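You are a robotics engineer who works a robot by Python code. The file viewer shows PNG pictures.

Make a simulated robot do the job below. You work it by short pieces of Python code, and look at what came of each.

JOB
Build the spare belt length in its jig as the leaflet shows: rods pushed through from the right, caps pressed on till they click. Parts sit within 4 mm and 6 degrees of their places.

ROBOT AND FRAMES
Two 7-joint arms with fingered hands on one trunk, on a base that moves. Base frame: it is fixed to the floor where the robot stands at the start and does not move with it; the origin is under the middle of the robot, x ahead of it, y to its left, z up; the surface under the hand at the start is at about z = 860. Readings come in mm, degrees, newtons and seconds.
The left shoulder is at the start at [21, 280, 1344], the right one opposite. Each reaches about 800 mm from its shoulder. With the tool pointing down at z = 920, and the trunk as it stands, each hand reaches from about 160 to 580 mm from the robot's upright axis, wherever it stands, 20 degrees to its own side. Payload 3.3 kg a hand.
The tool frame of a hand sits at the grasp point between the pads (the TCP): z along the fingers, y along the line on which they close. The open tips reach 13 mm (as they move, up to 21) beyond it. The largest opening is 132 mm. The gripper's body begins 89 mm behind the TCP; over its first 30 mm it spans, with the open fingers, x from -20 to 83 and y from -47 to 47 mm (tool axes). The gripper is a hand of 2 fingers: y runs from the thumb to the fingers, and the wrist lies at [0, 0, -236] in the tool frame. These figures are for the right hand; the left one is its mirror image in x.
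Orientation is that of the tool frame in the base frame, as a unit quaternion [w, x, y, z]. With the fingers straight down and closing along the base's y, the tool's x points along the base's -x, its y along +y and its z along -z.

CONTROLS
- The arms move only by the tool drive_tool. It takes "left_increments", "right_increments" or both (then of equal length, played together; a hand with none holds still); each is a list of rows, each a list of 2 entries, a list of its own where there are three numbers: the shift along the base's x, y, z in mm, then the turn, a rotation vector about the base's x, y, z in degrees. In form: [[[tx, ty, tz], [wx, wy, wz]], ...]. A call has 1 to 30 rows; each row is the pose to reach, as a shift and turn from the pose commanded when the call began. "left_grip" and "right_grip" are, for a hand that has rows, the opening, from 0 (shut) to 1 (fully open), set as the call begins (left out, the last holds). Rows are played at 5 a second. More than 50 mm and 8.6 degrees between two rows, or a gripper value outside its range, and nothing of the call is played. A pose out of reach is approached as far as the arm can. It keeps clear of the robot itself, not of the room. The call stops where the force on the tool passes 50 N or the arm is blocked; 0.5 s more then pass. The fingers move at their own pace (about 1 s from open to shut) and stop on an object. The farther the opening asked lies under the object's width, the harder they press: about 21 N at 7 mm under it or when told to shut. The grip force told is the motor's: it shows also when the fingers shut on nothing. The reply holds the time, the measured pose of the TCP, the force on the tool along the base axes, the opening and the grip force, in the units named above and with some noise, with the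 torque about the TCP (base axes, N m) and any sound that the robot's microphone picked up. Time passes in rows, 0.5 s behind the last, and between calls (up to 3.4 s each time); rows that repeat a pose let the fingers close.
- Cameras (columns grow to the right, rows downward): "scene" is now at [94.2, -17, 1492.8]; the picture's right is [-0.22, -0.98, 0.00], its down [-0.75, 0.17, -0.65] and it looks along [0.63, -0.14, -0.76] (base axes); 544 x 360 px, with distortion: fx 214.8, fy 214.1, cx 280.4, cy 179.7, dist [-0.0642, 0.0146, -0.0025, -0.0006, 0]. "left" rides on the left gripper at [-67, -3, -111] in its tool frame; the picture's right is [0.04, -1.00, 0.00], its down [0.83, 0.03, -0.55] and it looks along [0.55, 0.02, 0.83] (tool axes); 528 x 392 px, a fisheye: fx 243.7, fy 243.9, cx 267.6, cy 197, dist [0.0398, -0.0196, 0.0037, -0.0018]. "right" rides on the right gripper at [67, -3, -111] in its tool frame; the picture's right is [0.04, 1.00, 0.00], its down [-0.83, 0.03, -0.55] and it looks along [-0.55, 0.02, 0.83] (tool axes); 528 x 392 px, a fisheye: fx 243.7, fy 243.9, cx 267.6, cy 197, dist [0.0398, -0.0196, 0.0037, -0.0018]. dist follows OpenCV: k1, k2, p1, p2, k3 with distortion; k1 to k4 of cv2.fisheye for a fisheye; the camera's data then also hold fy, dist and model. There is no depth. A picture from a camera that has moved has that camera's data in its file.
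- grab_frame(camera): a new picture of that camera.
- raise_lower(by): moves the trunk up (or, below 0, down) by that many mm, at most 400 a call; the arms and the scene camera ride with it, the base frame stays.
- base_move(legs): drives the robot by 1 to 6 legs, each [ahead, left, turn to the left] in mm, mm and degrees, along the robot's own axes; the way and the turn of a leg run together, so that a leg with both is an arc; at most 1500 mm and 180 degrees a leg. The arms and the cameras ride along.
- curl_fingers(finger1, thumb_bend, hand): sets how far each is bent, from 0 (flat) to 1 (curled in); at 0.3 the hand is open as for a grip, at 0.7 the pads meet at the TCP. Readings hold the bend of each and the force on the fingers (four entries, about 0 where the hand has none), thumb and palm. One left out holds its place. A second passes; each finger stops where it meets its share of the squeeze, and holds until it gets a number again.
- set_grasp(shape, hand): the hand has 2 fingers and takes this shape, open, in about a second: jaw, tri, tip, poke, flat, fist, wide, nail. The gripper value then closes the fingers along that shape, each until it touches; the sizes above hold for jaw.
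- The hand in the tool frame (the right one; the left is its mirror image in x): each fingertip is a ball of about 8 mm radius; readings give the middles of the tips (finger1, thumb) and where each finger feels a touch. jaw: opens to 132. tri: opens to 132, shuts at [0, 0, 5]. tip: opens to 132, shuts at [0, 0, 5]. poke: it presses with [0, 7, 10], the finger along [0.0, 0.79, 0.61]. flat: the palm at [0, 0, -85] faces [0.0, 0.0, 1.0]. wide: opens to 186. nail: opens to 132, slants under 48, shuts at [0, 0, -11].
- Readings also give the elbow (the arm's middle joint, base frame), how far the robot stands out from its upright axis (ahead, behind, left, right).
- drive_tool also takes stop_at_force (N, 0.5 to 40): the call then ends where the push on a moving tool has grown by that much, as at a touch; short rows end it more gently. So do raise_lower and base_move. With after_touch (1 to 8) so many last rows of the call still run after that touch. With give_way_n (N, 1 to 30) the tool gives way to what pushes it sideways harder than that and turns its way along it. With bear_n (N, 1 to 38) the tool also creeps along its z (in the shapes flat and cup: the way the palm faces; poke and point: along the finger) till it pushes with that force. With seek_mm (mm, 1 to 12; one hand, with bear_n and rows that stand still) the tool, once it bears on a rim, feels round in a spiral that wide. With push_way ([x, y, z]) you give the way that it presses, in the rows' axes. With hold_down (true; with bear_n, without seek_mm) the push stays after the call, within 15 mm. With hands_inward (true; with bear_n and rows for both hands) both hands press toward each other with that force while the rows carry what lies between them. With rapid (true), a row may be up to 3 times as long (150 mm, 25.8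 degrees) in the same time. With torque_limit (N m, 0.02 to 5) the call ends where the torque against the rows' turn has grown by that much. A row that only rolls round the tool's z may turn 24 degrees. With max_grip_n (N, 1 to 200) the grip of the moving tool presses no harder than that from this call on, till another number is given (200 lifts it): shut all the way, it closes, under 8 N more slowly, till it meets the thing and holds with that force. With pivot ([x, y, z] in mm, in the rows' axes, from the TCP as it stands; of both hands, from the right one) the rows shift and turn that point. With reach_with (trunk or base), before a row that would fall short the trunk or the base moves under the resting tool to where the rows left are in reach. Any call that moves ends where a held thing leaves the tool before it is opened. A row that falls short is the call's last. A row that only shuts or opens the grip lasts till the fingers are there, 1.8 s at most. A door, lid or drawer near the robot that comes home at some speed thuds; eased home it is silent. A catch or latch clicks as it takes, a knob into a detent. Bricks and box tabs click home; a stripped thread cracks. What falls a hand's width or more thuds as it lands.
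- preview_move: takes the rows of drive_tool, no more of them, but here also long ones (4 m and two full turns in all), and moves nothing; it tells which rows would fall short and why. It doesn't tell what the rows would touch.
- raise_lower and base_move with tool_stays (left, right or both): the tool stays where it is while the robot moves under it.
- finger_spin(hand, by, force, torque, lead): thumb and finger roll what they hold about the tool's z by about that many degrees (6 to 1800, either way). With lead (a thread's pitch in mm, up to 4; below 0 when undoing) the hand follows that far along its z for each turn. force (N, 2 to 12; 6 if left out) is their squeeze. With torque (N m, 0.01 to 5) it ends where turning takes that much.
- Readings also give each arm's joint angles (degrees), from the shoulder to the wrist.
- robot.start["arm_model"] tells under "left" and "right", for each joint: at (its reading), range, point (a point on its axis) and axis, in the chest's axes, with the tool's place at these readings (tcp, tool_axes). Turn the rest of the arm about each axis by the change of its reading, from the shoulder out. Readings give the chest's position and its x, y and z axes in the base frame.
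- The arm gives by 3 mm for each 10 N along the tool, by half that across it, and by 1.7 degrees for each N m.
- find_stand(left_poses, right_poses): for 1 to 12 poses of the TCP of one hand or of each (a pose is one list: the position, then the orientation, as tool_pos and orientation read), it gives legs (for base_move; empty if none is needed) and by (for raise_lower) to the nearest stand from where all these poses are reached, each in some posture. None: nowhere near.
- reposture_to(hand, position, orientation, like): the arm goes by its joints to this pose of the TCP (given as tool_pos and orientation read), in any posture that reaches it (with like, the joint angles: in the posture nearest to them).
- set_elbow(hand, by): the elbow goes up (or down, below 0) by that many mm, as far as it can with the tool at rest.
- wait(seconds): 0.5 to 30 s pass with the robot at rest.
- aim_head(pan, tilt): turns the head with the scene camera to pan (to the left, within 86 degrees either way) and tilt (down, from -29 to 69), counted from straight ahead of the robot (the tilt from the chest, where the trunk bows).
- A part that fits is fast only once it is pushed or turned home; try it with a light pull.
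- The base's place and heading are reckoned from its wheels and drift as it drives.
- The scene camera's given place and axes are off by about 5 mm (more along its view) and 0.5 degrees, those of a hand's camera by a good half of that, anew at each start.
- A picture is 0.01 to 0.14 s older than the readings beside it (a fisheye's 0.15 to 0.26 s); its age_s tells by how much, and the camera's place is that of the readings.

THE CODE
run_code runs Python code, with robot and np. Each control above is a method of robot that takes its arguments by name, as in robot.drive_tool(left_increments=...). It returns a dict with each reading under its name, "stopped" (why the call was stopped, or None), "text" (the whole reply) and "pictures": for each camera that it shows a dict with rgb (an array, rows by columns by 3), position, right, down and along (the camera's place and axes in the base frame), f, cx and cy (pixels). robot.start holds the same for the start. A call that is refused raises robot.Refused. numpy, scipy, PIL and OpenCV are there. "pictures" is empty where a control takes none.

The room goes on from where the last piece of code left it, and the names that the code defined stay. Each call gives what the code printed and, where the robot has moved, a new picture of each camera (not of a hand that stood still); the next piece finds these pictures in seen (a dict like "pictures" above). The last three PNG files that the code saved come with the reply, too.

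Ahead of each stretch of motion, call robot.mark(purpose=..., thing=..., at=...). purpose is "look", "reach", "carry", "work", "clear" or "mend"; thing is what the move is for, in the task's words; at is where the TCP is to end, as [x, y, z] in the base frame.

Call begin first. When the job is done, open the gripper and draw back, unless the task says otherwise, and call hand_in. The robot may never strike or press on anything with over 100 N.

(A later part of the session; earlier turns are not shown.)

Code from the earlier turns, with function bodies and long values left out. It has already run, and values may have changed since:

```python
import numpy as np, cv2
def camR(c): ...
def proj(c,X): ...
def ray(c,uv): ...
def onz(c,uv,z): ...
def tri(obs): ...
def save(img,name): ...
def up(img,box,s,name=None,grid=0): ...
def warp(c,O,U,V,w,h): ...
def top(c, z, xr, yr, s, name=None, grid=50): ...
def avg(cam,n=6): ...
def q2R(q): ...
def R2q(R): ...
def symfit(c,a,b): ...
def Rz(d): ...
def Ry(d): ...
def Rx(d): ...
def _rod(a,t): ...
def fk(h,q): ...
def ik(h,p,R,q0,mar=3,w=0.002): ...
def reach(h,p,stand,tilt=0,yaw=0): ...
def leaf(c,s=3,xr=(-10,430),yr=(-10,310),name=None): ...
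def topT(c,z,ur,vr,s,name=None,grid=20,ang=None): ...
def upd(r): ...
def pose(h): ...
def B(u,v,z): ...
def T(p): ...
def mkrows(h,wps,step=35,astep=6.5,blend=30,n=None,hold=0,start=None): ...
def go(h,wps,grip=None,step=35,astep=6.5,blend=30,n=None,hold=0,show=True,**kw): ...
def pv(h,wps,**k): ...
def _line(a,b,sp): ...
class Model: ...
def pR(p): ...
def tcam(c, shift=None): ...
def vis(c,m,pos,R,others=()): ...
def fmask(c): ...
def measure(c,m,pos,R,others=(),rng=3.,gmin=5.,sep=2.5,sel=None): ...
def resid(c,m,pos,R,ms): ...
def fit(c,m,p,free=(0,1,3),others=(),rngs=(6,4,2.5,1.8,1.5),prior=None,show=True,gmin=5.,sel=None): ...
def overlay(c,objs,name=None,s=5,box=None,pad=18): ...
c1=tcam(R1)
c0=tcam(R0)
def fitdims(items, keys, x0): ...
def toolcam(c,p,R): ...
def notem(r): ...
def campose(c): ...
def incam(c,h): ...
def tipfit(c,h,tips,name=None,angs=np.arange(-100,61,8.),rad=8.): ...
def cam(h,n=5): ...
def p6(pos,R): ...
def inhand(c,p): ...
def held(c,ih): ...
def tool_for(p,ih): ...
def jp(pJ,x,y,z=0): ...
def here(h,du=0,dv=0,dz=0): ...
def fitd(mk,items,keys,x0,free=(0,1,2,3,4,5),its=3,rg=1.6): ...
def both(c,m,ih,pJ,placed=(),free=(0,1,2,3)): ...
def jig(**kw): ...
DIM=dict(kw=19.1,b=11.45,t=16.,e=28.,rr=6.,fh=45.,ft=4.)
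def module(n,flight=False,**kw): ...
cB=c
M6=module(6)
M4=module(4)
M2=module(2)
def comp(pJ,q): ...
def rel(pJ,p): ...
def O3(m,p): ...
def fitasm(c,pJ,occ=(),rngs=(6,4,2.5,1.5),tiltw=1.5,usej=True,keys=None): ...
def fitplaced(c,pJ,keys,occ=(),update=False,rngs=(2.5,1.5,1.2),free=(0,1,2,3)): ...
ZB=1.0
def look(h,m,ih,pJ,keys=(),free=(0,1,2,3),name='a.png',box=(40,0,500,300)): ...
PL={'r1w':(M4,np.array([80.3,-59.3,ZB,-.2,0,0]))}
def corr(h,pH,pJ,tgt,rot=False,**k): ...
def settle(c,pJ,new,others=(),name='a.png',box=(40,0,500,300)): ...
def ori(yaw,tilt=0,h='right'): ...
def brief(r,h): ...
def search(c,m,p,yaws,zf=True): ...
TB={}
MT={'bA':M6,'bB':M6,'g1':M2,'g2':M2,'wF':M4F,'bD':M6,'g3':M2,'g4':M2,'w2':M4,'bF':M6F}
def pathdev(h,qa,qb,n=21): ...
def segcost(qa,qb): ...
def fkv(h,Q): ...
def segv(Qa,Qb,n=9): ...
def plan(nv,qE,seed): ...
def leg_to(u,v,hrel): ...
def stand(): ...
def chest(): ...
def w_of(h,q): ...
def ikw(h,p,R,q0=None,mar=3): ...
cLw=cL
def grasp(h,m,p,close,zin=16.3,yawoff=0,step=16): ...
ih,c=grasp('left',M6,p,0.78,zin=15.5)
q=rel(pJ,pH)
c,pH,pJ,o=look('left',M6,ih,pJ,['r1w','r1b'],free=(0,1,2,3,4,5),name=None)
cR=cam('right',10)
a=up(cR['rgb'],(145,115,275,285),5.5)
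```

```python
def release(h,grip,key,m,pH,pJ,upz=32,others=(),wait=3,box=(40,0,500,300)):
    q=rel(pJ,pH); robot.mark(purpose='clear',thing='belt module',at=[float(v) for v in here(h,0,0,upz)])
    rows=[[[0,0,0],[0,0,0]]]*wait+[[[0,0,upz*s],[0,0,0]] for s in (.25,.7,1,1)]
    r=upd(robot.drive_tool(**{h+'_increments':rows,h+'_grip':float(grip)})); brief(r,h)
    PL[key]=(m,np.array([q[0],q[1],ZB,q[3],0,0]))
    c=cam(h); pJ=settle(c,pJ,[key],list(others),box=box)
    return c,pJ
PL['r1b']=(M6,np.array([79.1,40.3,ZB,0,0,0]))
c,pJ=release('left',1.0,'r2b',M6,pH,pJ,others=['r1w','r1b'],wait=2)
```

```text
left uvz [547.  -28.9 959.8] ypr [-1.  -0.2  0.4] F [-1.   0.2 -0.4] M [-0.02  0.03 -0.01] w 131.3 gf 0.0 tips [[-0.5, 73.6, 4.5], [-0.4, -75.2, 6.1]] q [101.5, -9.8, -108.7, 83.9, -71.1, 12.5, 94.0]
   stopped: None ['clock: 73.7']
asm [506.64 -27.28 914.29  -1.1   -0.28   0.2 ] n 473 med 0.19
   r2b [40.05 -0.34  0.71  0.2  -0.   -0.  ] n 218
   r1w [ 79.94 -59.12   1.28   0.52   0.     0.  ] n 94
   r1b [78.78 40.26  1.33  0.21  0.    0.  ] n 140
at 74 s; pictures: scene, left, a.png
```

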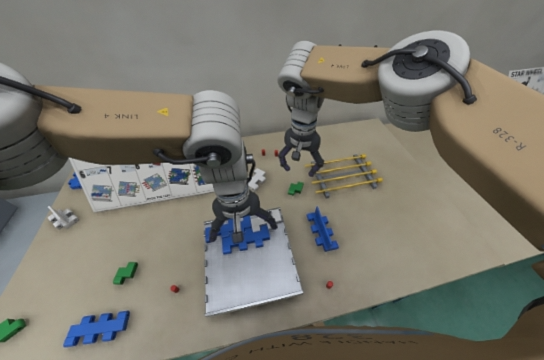

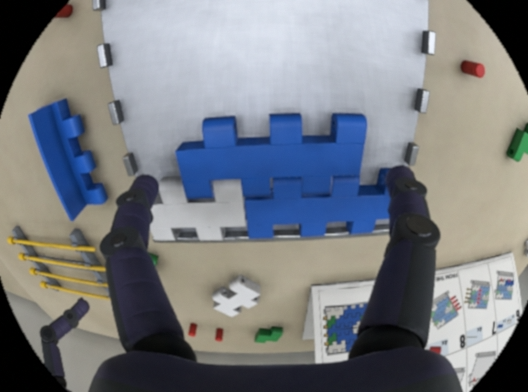

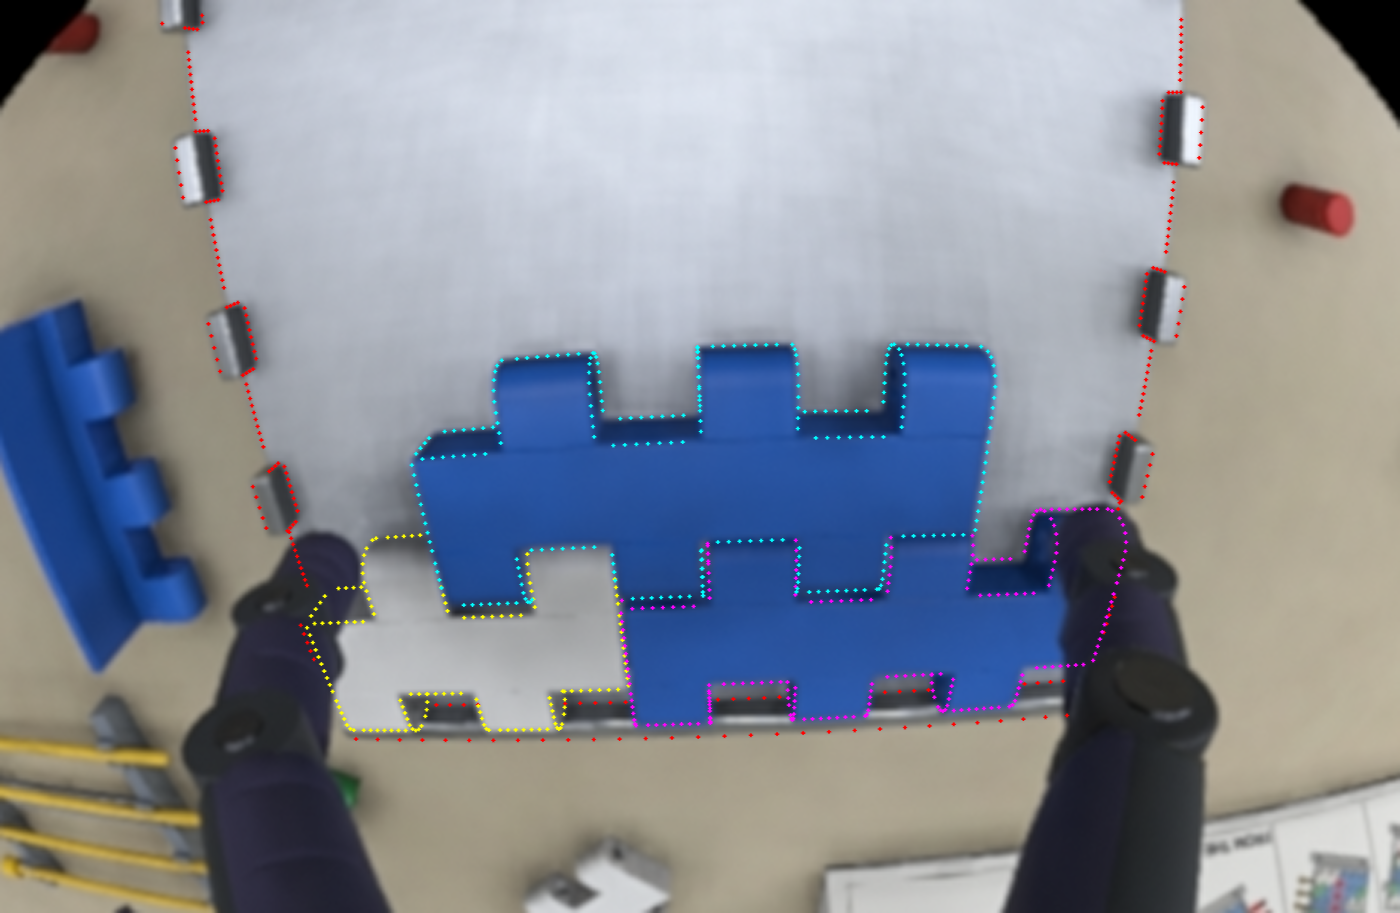

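```python
def go2(wl,wr,gl=None,gr=None,step=38,astep=6.5,blend=30,hold=2,n=None,preview=False,**kw):
    a=mkrows('left',wl,step,astep,blend,n); b=mkrows('right',wr,step,astep,blend,n)
    N=max(len(a),len(b))+hold
    a=a+[a[-1]]*(N-len(a)); b=b+[b[-1]]*(N-len(b))
    if preview:
        r=robot.preview_move(left_increments=a,right_increments=b); print(r['text']); return 'every row is in reach' in r['text']
    k={}
    if gl is not None: k['left_grip']=float(gl)
    if gr is not None: k['right_grip']=float(gr)
    r=upd(robot.drive_tool(left_increments=a,right_increments=b,**k,**kw)); brief(r,'both'); return r
PL['r2b']=(M6,np.array([40.05,-.2,ZB,.2,0,0])); PL['r1b']=(M6,np.array([78.9,40.3,ZB,.2,0,0])); PL['r1w']=(M4,np.array([80,-59.0,ZB,.2,0,0]))
TB['g3']=fit(cR,M2,TB['g3'],free=(0,1,2,3)); 
a,b=TB['g1'],TB['g3']
wl=[(B(545,150,958),ori(-7,h='left')),(B(a[0],a[1],905),ori(a[3],h='left'))]
wr=[(B(b[0],b[1],905),ori(b[3]))]
robot.mark(purpose='reach',thing='green belt modules',at=list(B(b[0],b[1],877)))
if go2(wl,wr,preview=True) and go2([wl[0],(wl[1][0]-[0,0,29],wl[1][1])],[(wr[0][0]-[0,0,29],wr[0][1])],preview=True):
    r=go2(wl,wr,gl=0.42,hold=3)
    cl=cam('left'); cr=cam('right')
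    TB['g1']=fit(cl,M2,a,free=(0,1,2,3)); TB['g3']=fit(cr,M2,b,free=(0,1,2,3))
    overlay(cl,[(M2,TB['g1'])],'a.png',pad=50,s=3);overlay(cr,[(M2,TB['g3'])],'b.png',pad=50,s=3)
```

```text
fit [ 711.2  -213.06  861.87  -31.42    0.      0.  ] n 89 med|r| 0.15 in 0.99
every row is in reach
left fingertips at the last pose, as now bent (base frame): [[571.0, 42.0, 899.0], [648.0, 168.0, 899.0]]
right fingertips at the last pose, as now bent (base frame): [[632.0, -402.0, 899.0], [577.0, -449.0, 898.0]]
every row is in reach
left fingertips at the last pose, as now bent (base frame): [[571.0, 42.0, 870.0], [648.0, 168.0, 870.0]]
right fingertips at the last pose, as now bent (base frame): [[632.0, -402.0, 870.0], [577.0, -449.0, 869.0]]
left uvz [545.6 288.9 903.6] ypr [-12.7   0.1   0.1] F [ 0.2  0.1 -0.1] M [ 0.01  0.03 -0.04] w 54.3 gf 0.1 tips [[-0.3, 35.4, 5.9], [0.1, -36.3, 4.4]] q [99.1, 47.4, -121.8, 110.4, -64.2, -3.3, 48.9]
right uvz [ 712.  -211.   904.4] ypr [-31.3  -0.   -0.1] F [ 0.2 -0.3  0. ] M [ 0.01 -0.02  0.04] w 55.4 gf 0.1 tips [[-0.5, 36.0, 4.8], [0.2, -36.7, 4.9]] q [88.2, -10.1, -137.6, 26.9, -61.3, 39.4, 78.9]
   stopped: None ['clock: 77.1']
fit [546.51 289.73 859.76 -12.94   0.     0.  ] n 108 med|r| 0.15 in 0.82
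fit [ 710.15 -212.61  861.47  -31.3     0.      0.  ] n 109 med|r| 0.22 in 0.81
at 77 s; pictures: scene, right, left, a.png, b.png
```

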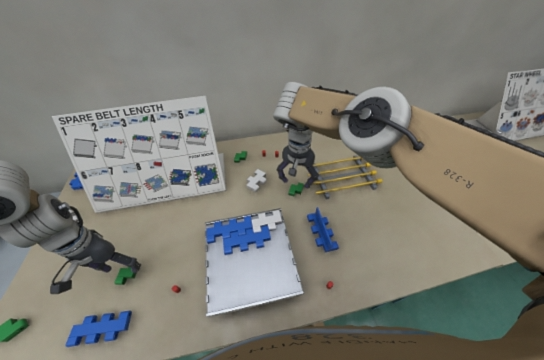

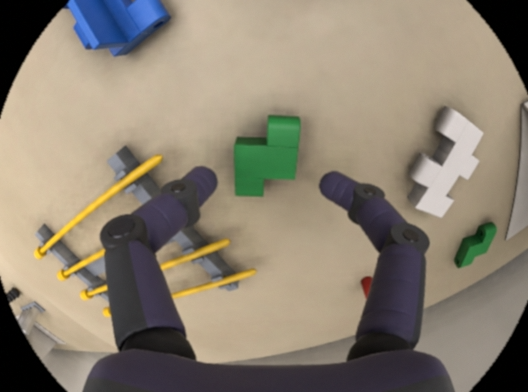

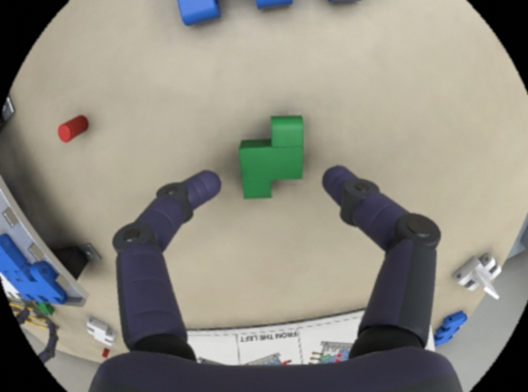

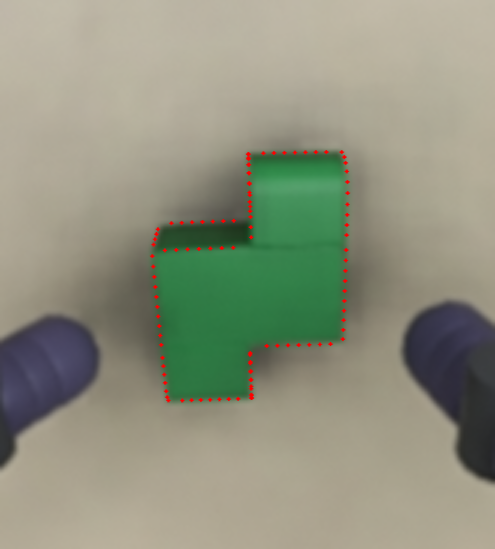

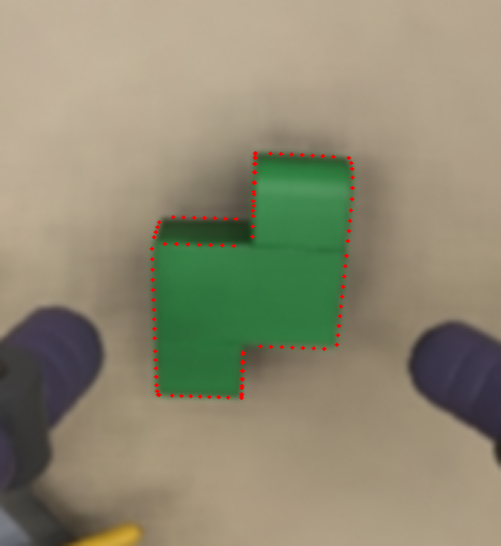

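```python
def onx(c,uv,x,h):
    ct=incam(c,h); r_=ray(ct,uv); t=(x-ct['position'][0])/r_[:,0]; return ct['position']+r_*t[:,None]
print('hubs',onx(cr,[(178,187),(119,232),(367,193),(408,238)],9,'right').round(1))
a=up(cr['rgb'],(20,130,270,330),4.5,'a.png',10)
for pa,pb_ in [((198.5,133.5),(162.5,157.5)),((246.5,202.5),(229,241.5)),((266,230),(255.5,272))]:
    X,e=tri([(cR,pa),(cr,pb_)]); print(X.round(1),e)
```

```text
hubs [[  9.  -42.  -17.9]
 [  9.  -56.1 -50.4]
 [  9.   46.  -17.4]
 [  9.   53.  -48.8]]
[ 673.5 -266.9  879.1] [array([-0.1, -0.2]), array([0.1, 0.2])]
[ 754.6 -269.   878.8] [array([-0.6, -0.3]), array([0.7, 0.3])]
[ 794.6 -269.3  880. ] [array([-0.3, -0.1]), array([0.3, 0.1])]
at 77 s; pictures: a.png
```

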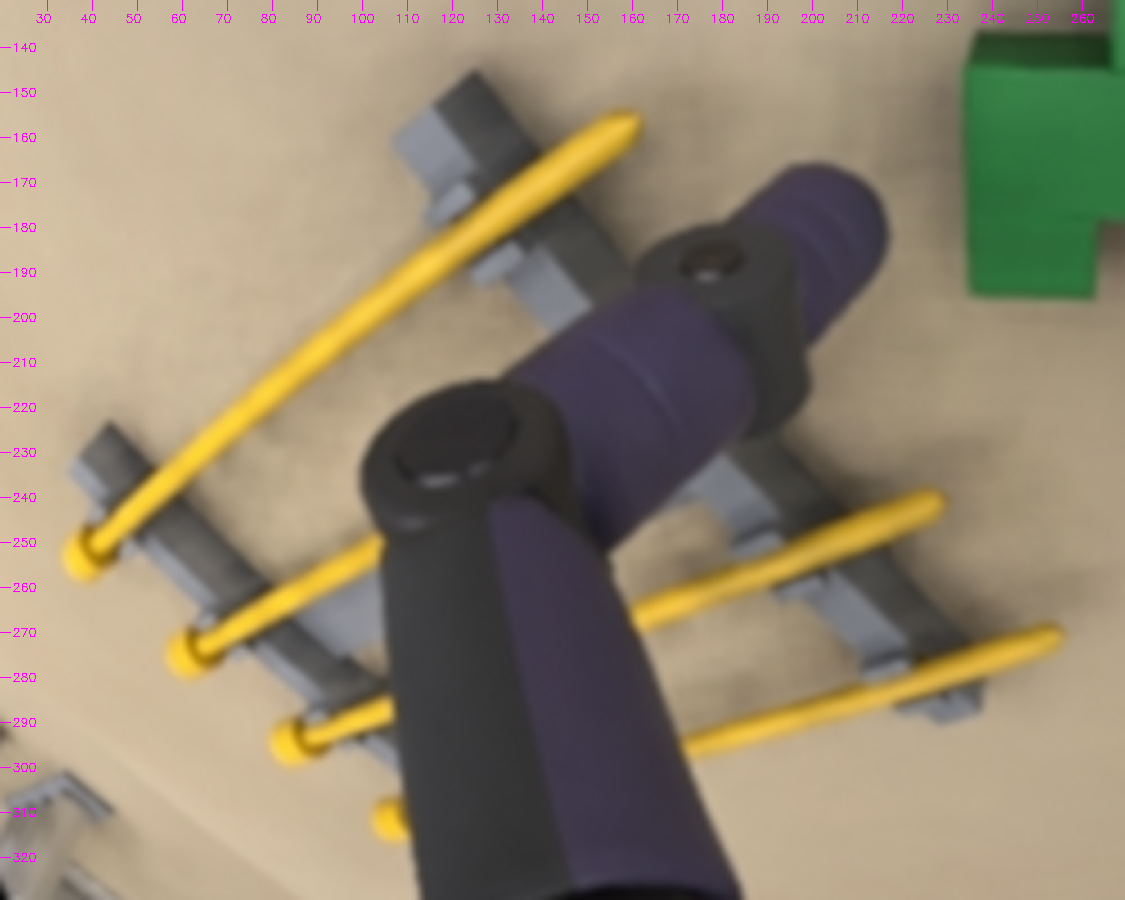

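```python
a,b=TB['g1'],TB['g3']; zin=16.5
r=go2([(B(a[0],a[1],a[2]+zin),ori(a[3],h='left'))],[(B(b[0],b[1],b[2]+zin),ori(b[3]))],step=16,hold=2)
cl=cam('left'); cr=cam('right'); a=fit(cl,M2,a,free=(0,1,2,3)); b=fit(cr,M2,b,free=(0,1,2,3))
da=a[:3]+[0,0,zin]-cl['tp']; db=b[:3]+[0,0,zin]-cr['tp']; print(da.round(2),db.round(2))
assert max(np.abs(da).max(),np.abs(db).max())<4
r=go2([(here('left',*da),None)],[(here('right',*db),None)],gl=0.2,gr=0.2,n=1,hold=3)
cl=cam('left'); cr=cam('right'); a=fit(cl,M2,a,free=(0,1,2,3)); b=fit(cr,M2,b,free=(0,1,2,3))
ihl=inhand(cl,a); ihr=inhand(cr,b); print(ihl[0].round(2),ihr[0].round(2))
overlay(cl,[(M2,a)],'a.png',pad=50,s=3);overlay(cr,[(M2,b)],'b.png',pad=50,s=3);
```

```text
left uvz [546.9 291.9 876.4] ypr [-13.3  -0.2  -0.2] F [ 0.2 -0.1 -0.3] M [-0.01  0.02 -0.02] w 54.3 gf 0.1 tips [[-0.3, 35.4, 5.9], [0.1, -36.3, 4.4]] q [94.7, 47.0, -122.6, 107.1, -60.6, -5.8, 45.5]
right uvz [ 709.2 -211.6  876.1] ypr [-31.3  -0.   -0.1] F [-0.1  0.1 -0.2] M [-0.03 -0.02 -0.02] w 55.4 gf 0.0 tips [[-0.5, 36.0, 4.8], [0.2, -36.7, 4.9]] q [84.3, -10.9, -141.2, 24.3, -57.0, 40.5, 81.1]
   stopped: None ['clock: 78.4']
fit [546.79 291.55 859.03 -12.93   0.     0.  ] n 100 med|r| 0.22 in 0.76
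fit [ 710.37 -211.4   859.87  -31.6     0.      0.  ] n 89 med|r| 0.23 in 0.78
[-0.12 -0.33 -0.87] [1.16 0.21 0.27]
left uvz [547.  289.8 875.8] ypr [-13.3  -0.3  -0.2] F [ 0.2  0.1 -0. ] M [-0.02  0.   -0.01] w 35.0 gf 21.4 tips [[0.0, 24.9, 5.6], [-0.4, -25.0, 4.6]] q [94.6, 46.8, -122.6, 107.1, -60.5, -5.9, 45.7]
right uvz [ 710.9 -212.4  877.7] ypr [-31.3  -0.   -0.1] F [-0.1  0.2  0.3] M [ 0.03  0.02 -0.02] w 35.4 gf 21.0 tips [[-0.2, 26.0, 4.0], [0.3, -23.2, 4.4]] q [84.3, -11.2, -142.2, 23.9, -56.5, 41.5, 81.6]
   stopped: None ['clock: 79.7']
fit [546.73 289.75 860.2  -13.15   0.     0.  ] n 82 med|r| 0.26 in 0.68
fit [ 710.66 -211.83  861.86  -31.24    0.      0.  ] n 73 med|r| 0.29 in 0.66
[-0.3   0.07 15.6 ] [ 0.5   0.45 15.84]
at 80 s; pictures: scene, right, left, a.png, b.png
```

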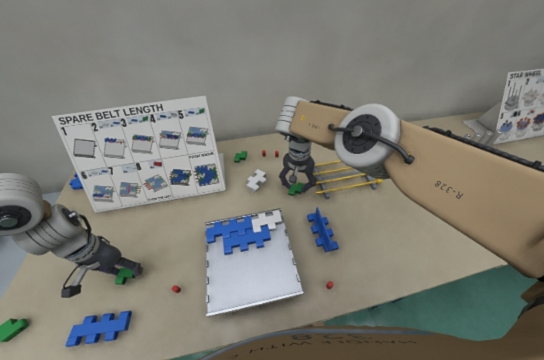

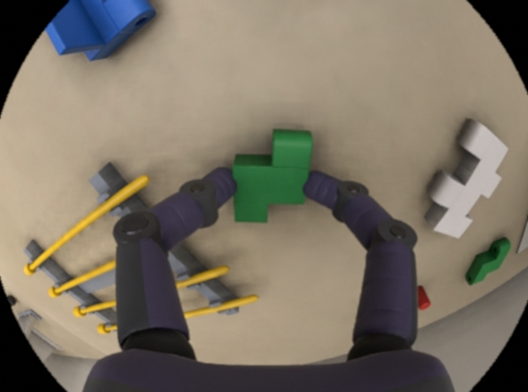

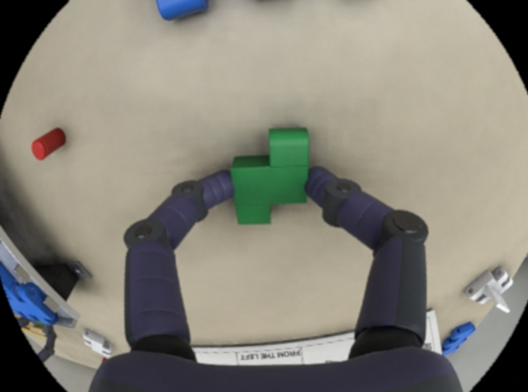

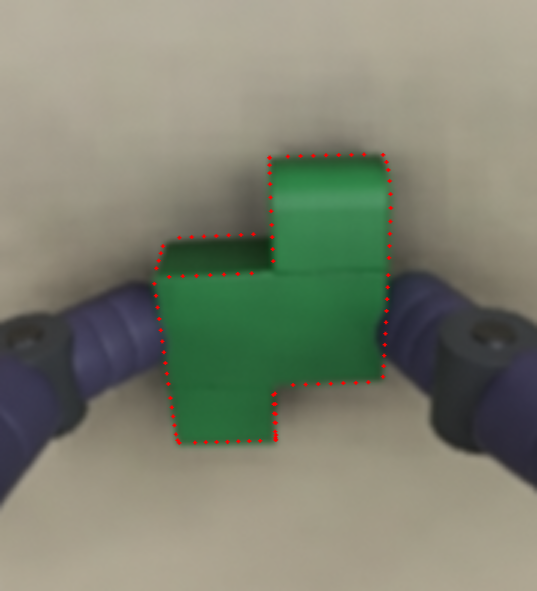

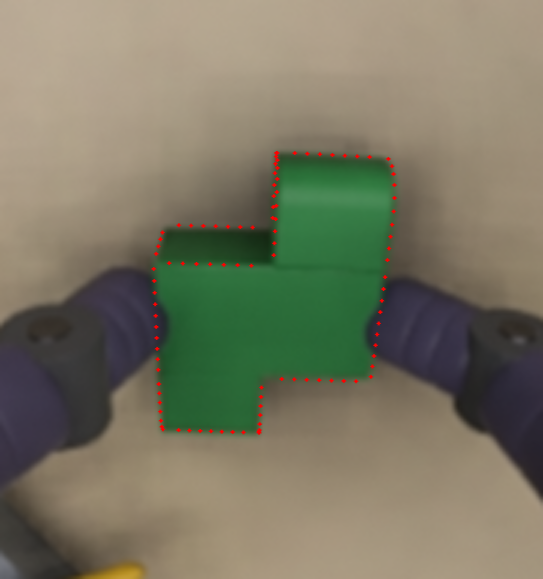

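```python
pJ=np.array([506,-30,910,-.9,0,0.])
tpr,tRr=tool_for(jp(pJ,39.5,-80.5,22),ihr); tpl,tRl=tool_for(jp(pJ,39,165,28),ihl)
robot.mark(purpose='carry',thing='green belt module',at=list(tpr-[0,0,10]))
wl=[(here('left',0,-10,65),None),(tpl,tRl)]; wr=[(here('right',-8,5,78),None),(tpr+B(30,-15,8),tRr),(tpr,tRr)]
if go2(wl,wr,preview=True):
    r=go2(wl,wr,hold=3)
    c,pH,pJ,o=look('right',M2,ihr,pJ,['r1w','r2b'],free=(0,1,2,3,4,5))
```

```text
every row is in reach
left fingertips at the last pose, as now bent (base frame): [[554.0, -67.0, 949.0], [570.0, -20.0, 949.0]]
right fingertips at the last pose, as now bent (base frame): [[486.0, -255.0, 944.0], [470.0, -302.0, 943.0]]
left uvz [547.6 137.  952.9] ypr [-1.   0.1 -0.1] F [-0.  -0.  -0.1] M [0. 0. 0.] w 35.0 gf 20.8 tips [[0.0, 24.9, 5.6], [0.6, -24.4, 4.0]] q [101.4, 22.6, -110.6, 110.9, -71.1, 3.5, 87.0]
right uvz [ 540.3 -116.3  946.6] ypr [-1.2  0.2  0.1] F [ 0.  0. -0.] M [-0.01 -0.03  0.01] w 35.5 gf 21.7 tips [[-0.2, 26.0, 4.0], [0.3, -23.2, 4.4]] q [98.8, 1.6, -108.2, 95.6, -71.2, 6.5, 94.0]
   stopped: None ['clock: 82.7']
fit [ 540.29 -116.19  929.8    -1.39   -0.44   -1.9 ] n 69 med|r| 0.18 in 0.81
asm [504.91 -32.68 909.3   -0.98  -0.37  -0.14] n 558 med 0.25
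held [ 36.93 -82.94  20.06  -0.41  -0.07  -1.76] inhand [-0.1   0.14 16.8 ]
   r1w [ 80.25 -59.25   1.14   0.46  -0.     0.  ] n 60
   r2b [40.17  0.05  0.48  0.33 -0.    0.  ] n 178
at 83 s; pictures: scene, right, left, a.png
```

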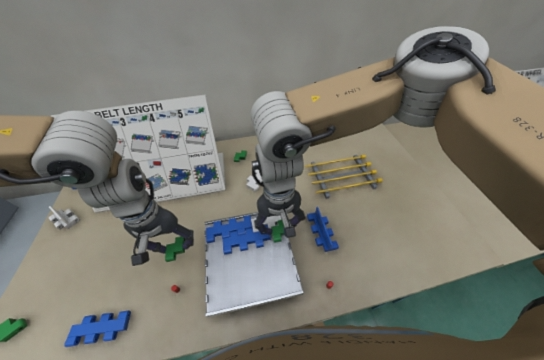

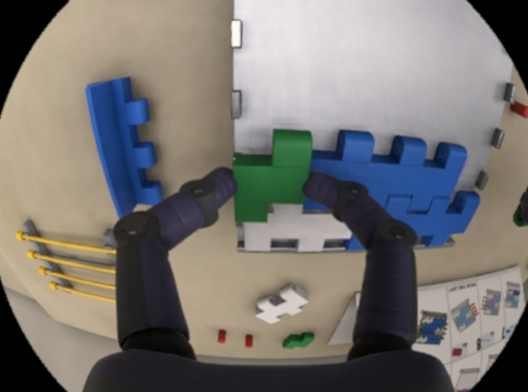

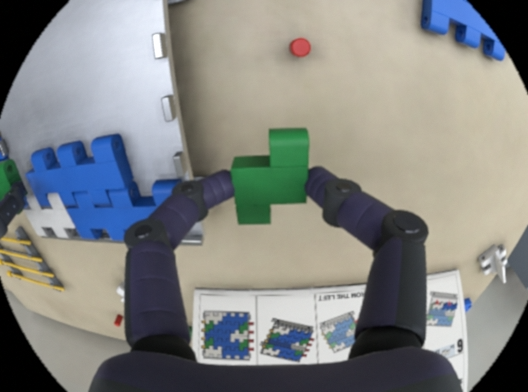

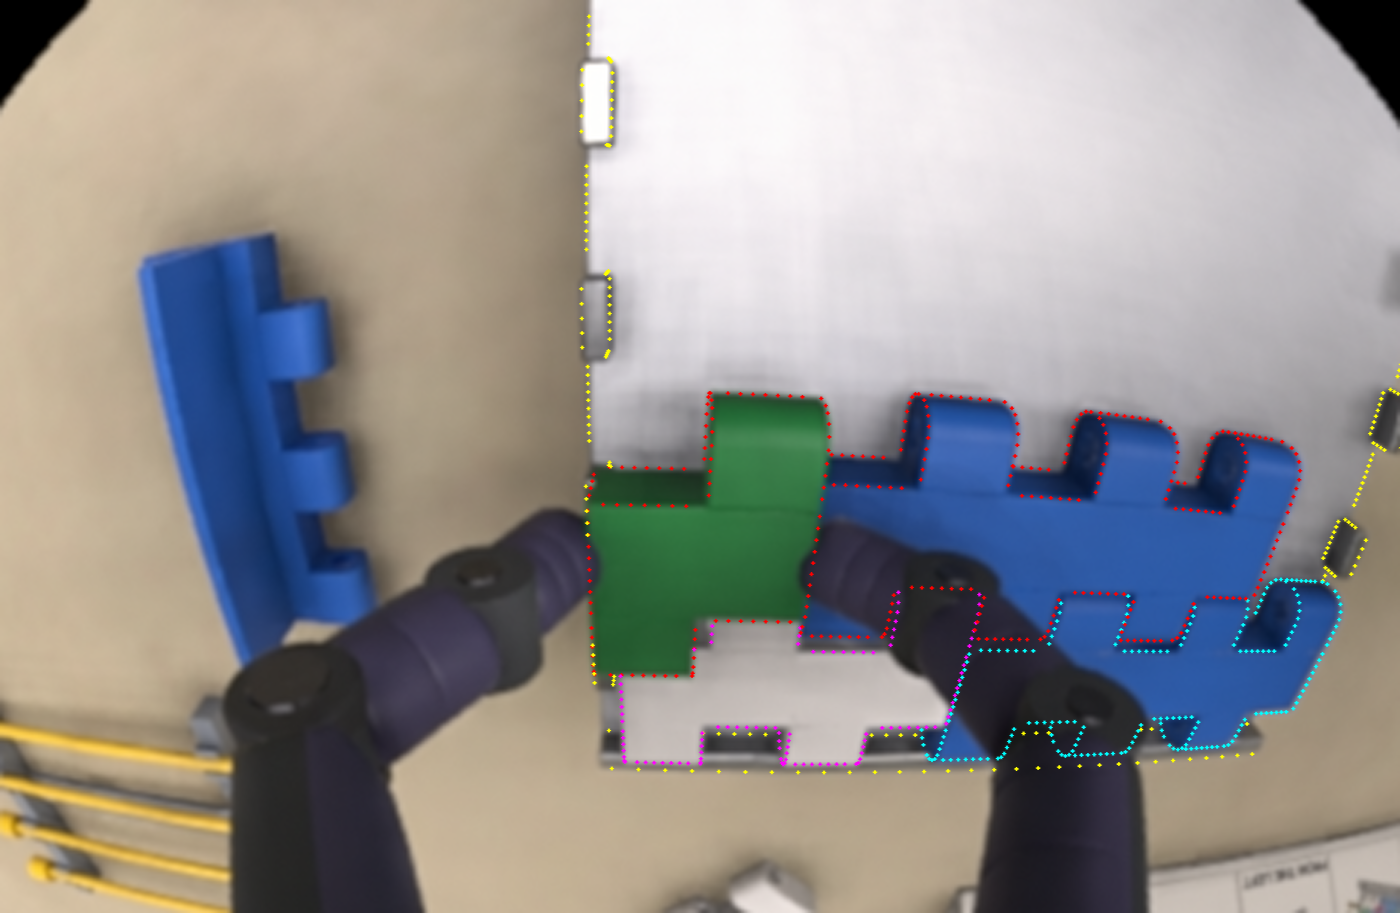

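```python
r=corr('right',pH,pJ,[39.7,-80.5,14,0],n=2,rot=True)
c,pH,pJ,o=look('right',M2,ihr,pJ,['r1w','r2b'],free=(0,1,2,3,4,5),name=None)
```

```text
cmd [ 2.85  2.38 -6.04] dyaw 0.41
right uvz [ 544.  -114.5  939.9] ypr [-0.6  0.2 -0. ] F [-0.3 -0.1 -0.2] M [0.01 0.01 0.02] w 35.5 gf 21.3 tips [[-0.2, 26.0, 4.0], [0.3, -23.2, 4.4]] q [98.1, 0.9, -108.8, 93.9, -70.7, 6.4, 92.5]
   stopped: None ['clock: 83.8']
fit [ 543.91 -114.51  923.27   -1.09   -0.45   -2.36] n 74 med|r| 0.2 in 0.81
asm [505.89 -30.75 908.52  -0.81  -0.15  -0.19] n 531 med 0.24
held [ 39.24 -83.26  14.37  -0.28  -0.3   -2.17] inhand [-0.01 -0.01 16.63]
   r1w [ 79.97 -59.26   1.49   0.37  -0.     0.  ] n 57
   r2b [40.18  0.14  0.34  0.32 -0.    0.  ] n 177
at 84 s; pictures: scene, right
```

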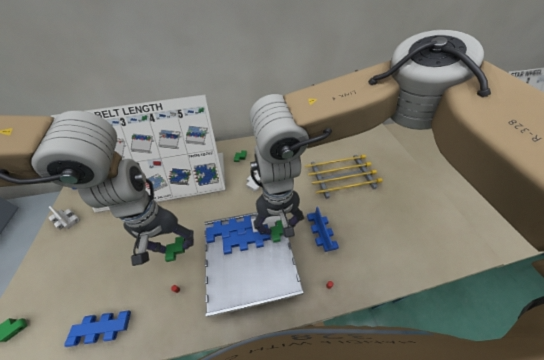

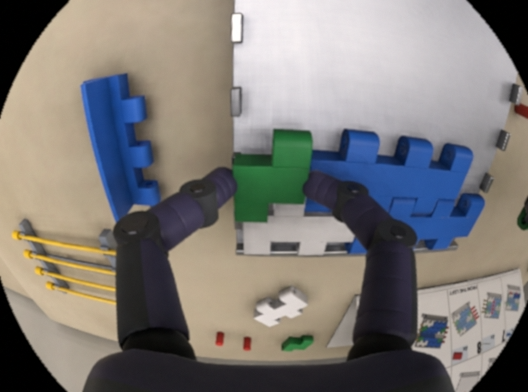

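```python
r=corr('right',pH,pJ,[39.7,-80.6,14.2,0],n=1)
c,pH,pJ,o=look('right',M2,ihr,pJ,['r1w','r2b'],free=(0,1,2,3,4,5),name='a.png',box=(170,80,400,270))
```

```text
cmd [ 0.5   2.65 -0.18] dyaw 0
right uvz [ 543.3 -110.2  941.5] ypr [-0.6  0.2 -0. ] F [0.3 0.  0.3] M [-0.04 -0.01  0.02] w 35.5 gf 21.0 tips [[-0.2, 26.0, 4.0], [0.3, -23.2, 4.4]] q [98.1, 0.2, -108.7, 93.2, -70.8, 6.6, 92.5]
   stopped: None ['clock: 84.7']
fit [ 543.22 -110.17  924.85   -0.76   -0.37   -2.22] n 68 med|r| 0.15 in 0.88
asm [505.05 -29.69 909.23  -0.88  -0.33  -0.13] n 527 med 0.25
held [ 39.49 -79.92  15.21   0.11  -0.03  -2.09] inhand [-0.02  0.02 16.65]
   r1w [ 80.14 -59.48   1.57   0.31  -0.     0.  ] n 54
   r2b [40.11 -0.    0.59  0.34 -0.    0.  ] n 177
at 85 s; pictures: scene, right, a.png
```

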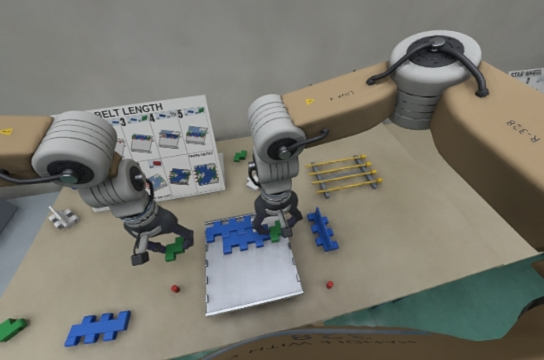

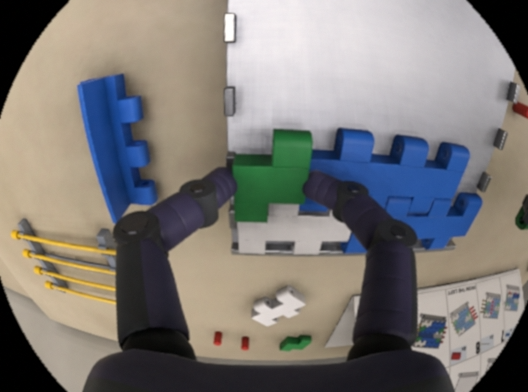

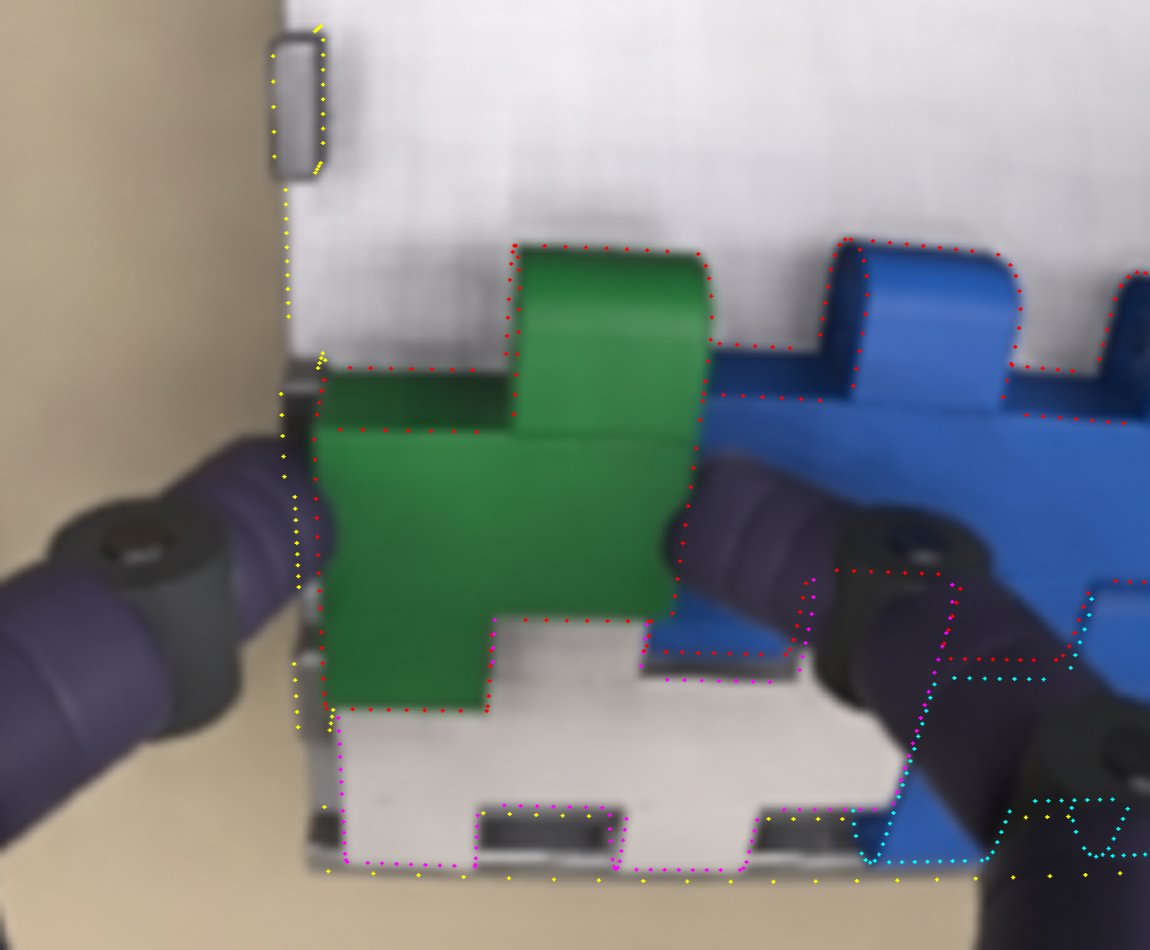

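```python
def release(h,grip,key,m,pH,pJ,upz=32,others=(),wait=2,box=(40,0,500,300)):
    q=rel(pJ,pH); robot.mark(purpose='clear',thing='belt module',at=[float(v) for v in here(h,0,0,upz)])
    rows=[[[0,0,0],[0,0,0]]]*wait+[[[0,0,upz*s],[0,0,0]] for s in (.3,.8,1,1,1)]
    r=upd(robot.drive_tool(**{h+'_increments':rows,h+'_grip':float(grip)})); brief(r,h)
    PL[key]=(m,np.array([q[0],q[1],ZB,q[3],0,0]))
    c=cam(h); pJ=settle(c,pJ,[key],list(others),box=box)
    return c,pJ
c,pJ=release('right',0.42,'r2gr',M2,pH,pJ,others=['r1w','r2b'],box=(150,50,450,270))
```

```text
right uvz [ 543.3 -110.5  973.5] ypr [-0.6  0.2 -0. ] F [-0.4 -0.3 -0.1] M [-0.01 -0.03  0.  ] w 56.2 gf 0.0 tips [[0.4, 35.5, 5.8], [-0.6, -36.1, 3.7]] q [104.4, 0.3, -109.9, 96.1, -68.8, 11.8, 95.2]
   stopped: None ['clock: 86.9']
asm [505.37 -30.13 909.76  -0.87  -0.15  -0.29] n 600 med 0.24
   r2gr [ 39.51 -80.64   1.38   0.21  -0.     0.  ] n 84
   r1w [ 79.82 -59.43   1.85   0.55  -0.     0.  ] n 84
   r2b [40.11 -0.01  0.47  0.29 -0.    0.  ] n 185
at 87 s; pictures: scene, right, a.png
```

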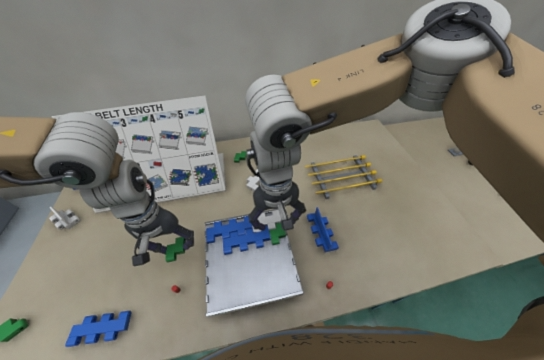

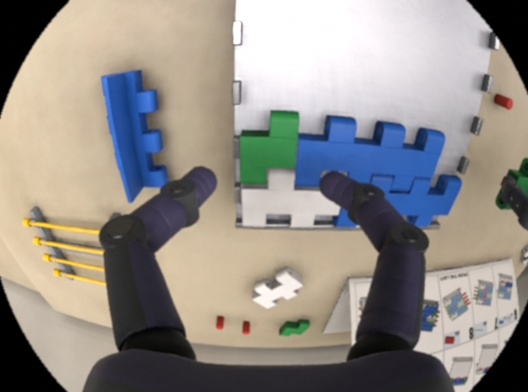

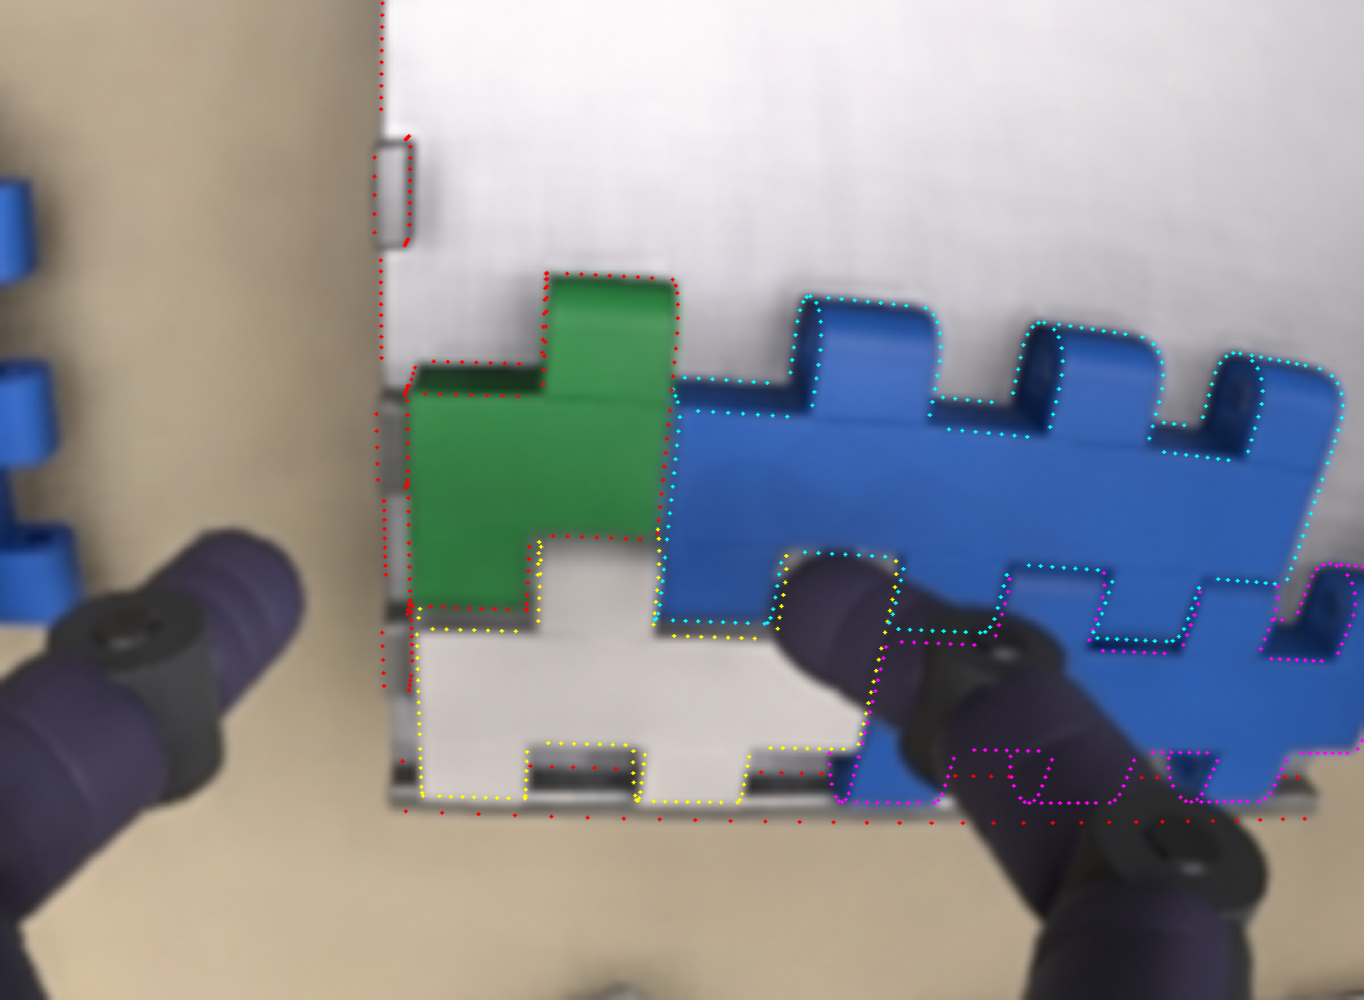

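```python
pF=search(c,module(6),[551,-239,860],[-88,-84])
for fh in (30,35,40):
    m=module(6,True,fh=fh); q=fit(c,m,pF,free=(0,1,3))
best=None
d,ps=fitd(module,[(c,(6,True),pF,()),(c1,(6,True),pF+[0,0,2,0,0,0],()),(c0,(6,True),pF+[0,0,2,0,0,0],())],['fh','ft'],[35,4],free=(0,1,2,3),rg=3)
overlay(c,[(module(6,True,**d),ps[0])],'a.png'); overlay(c0,[(module(6,True,**d),ps[2])],'b.png',s=8);
```

```text
[ 545.  -244.   860.   -91.2    0.     0. ] 107.0
fit [ 545.09 -243.59  860.    -90.99    0.      0.  ] n 215 med|r| 0.37 in 0.59
fit [ 545.14 -243.77  860.    -90.93    0.      0.  ] n 169 med|r| 0.25 in 0.68
fit [ 545.05 -243.45  860.    -91.16    0.      0.  ] n 142 med|r| 0.26 in 0.7
{'fh': 32.75, 'ft': 0.1} med 0.203
    [ 544.81 -242.9   861.23  -90.64    0.      0.  ]
    [ 545.98 -243.08  861.15  -91.05    0.      0.  ]
    [ 546.66 -244.68  859.69  -91.22    0.      0.  ]
at 87 s; pictures: a.png, b.png
```

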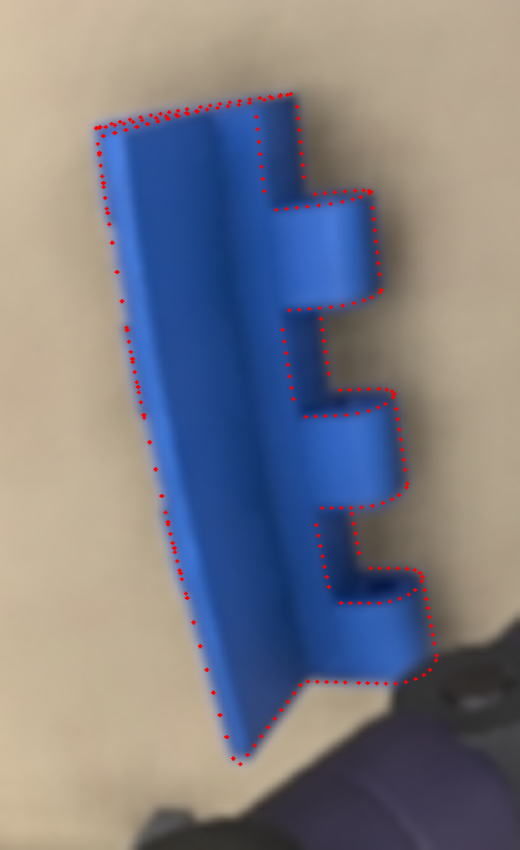

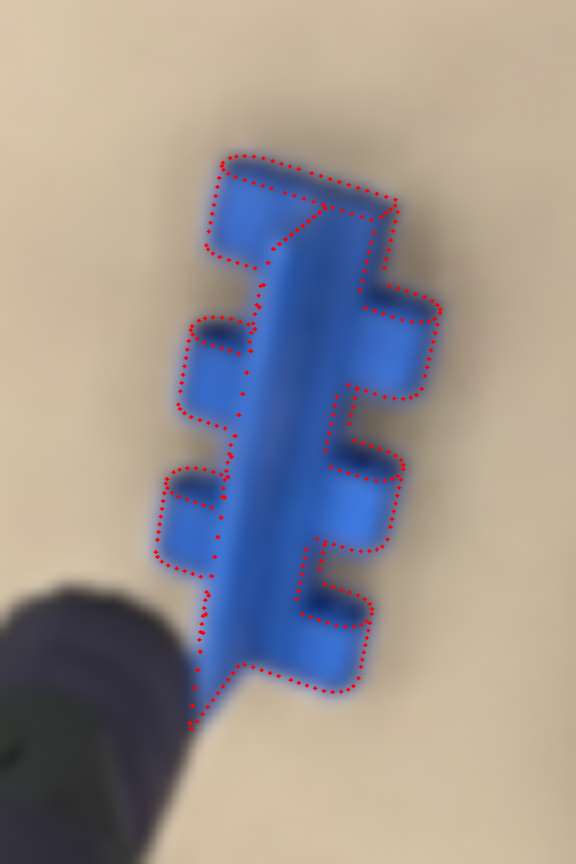

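```python
DIM.update(fh=30,ft=5); M6F=module(6,True); M4F=module(4,True); MT.update(bF=M6F,wF=M4F)
TB['bF']=ps[0].copy(); b=TB['bF']
PL['r1w']=(M4,np.array([80,-59.2,ZB,.3,0,0])); PL['r2b']=(M6,np.array([40.1,-.1,ZB,.25,0,0]))
tpl,tRl=tool_for(jp(pJ,38.5,80.3,22),ihl)
wl=[(tpl,tRl)]; wr=[(B(b[0],b[1]+25,962),ori(0)),(B(b[0],b[1],938),ori(b[3]+90))]
robot.mark(purpose='carry',thing='green belt module',at=list(tpl-[0,0,10]))
if go2(wl,wr,preview=True):
    r=go2(wl,wr,gr=0.22,hold=3,step=30)
    c,pH,pJ,o=look('left',M2,ihl,pJ,['r1b','r2b'],free=(0,1,2,3,4,5))
```

```text
every row is in reach
left fingertips at the last pose, as now bent (base frame): [[524.0, -149.0, 943.0], [540.0, -103.0, 944.0]]
right fingertips at the last pose, as now bent (base frame): [[454.0, -367.0, 933.0], [431.0, -435.0, 934.0]]
left uvz [544.9  49.1 946.9] ypr [-0.8 -0.6 -0.7] F [ 0.  -0.  -0.2] M [ 0.01 -0.02  0.01] w 35.0 gf 21.1 tips [[0.0, 24.9, 5.6], [0.6, -24.4, 4.0]] q [99.1, 6.8, -108.6, 100.9, -70.6, 4.2, 93.7]
right uvz [ 546.8 -240.5  937.4] ypr [-0.6 -0.2  0.4] F [-0.2 -0.1  0.2] M [ 0.02  0.02 -0.04] w 29.9 gf 0.1 tips [[0.3, 23.4, 5.9], [-0.1, -23.0, 3.9]] q [102.8, 23.4, -117.3, 110.0, -64.9, 2.8, 84.3]
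   stopped: None ['clock: 89.8']
fit [545.53  48.57 930.79  -0.72  -1.72  -1.66] n 91 med|r| 0.19 in 0.88
asm [506.77 -28.79 908.44  -0.93  -0.28   0.13] n 565 med 0.21
held [37.61 78.03 21.99  0.22 -1.44 -1.79] inhand [ 0.53  0.28 16.12]
   r1b [78.99 40.55  1.27  0.33  0.    0.  ] n 83
   r2b [40.01 -0.23  0.88  0.03 -0.   -0.  ] n 171
at 90 s; pictures: scene, right, left, a.png
```

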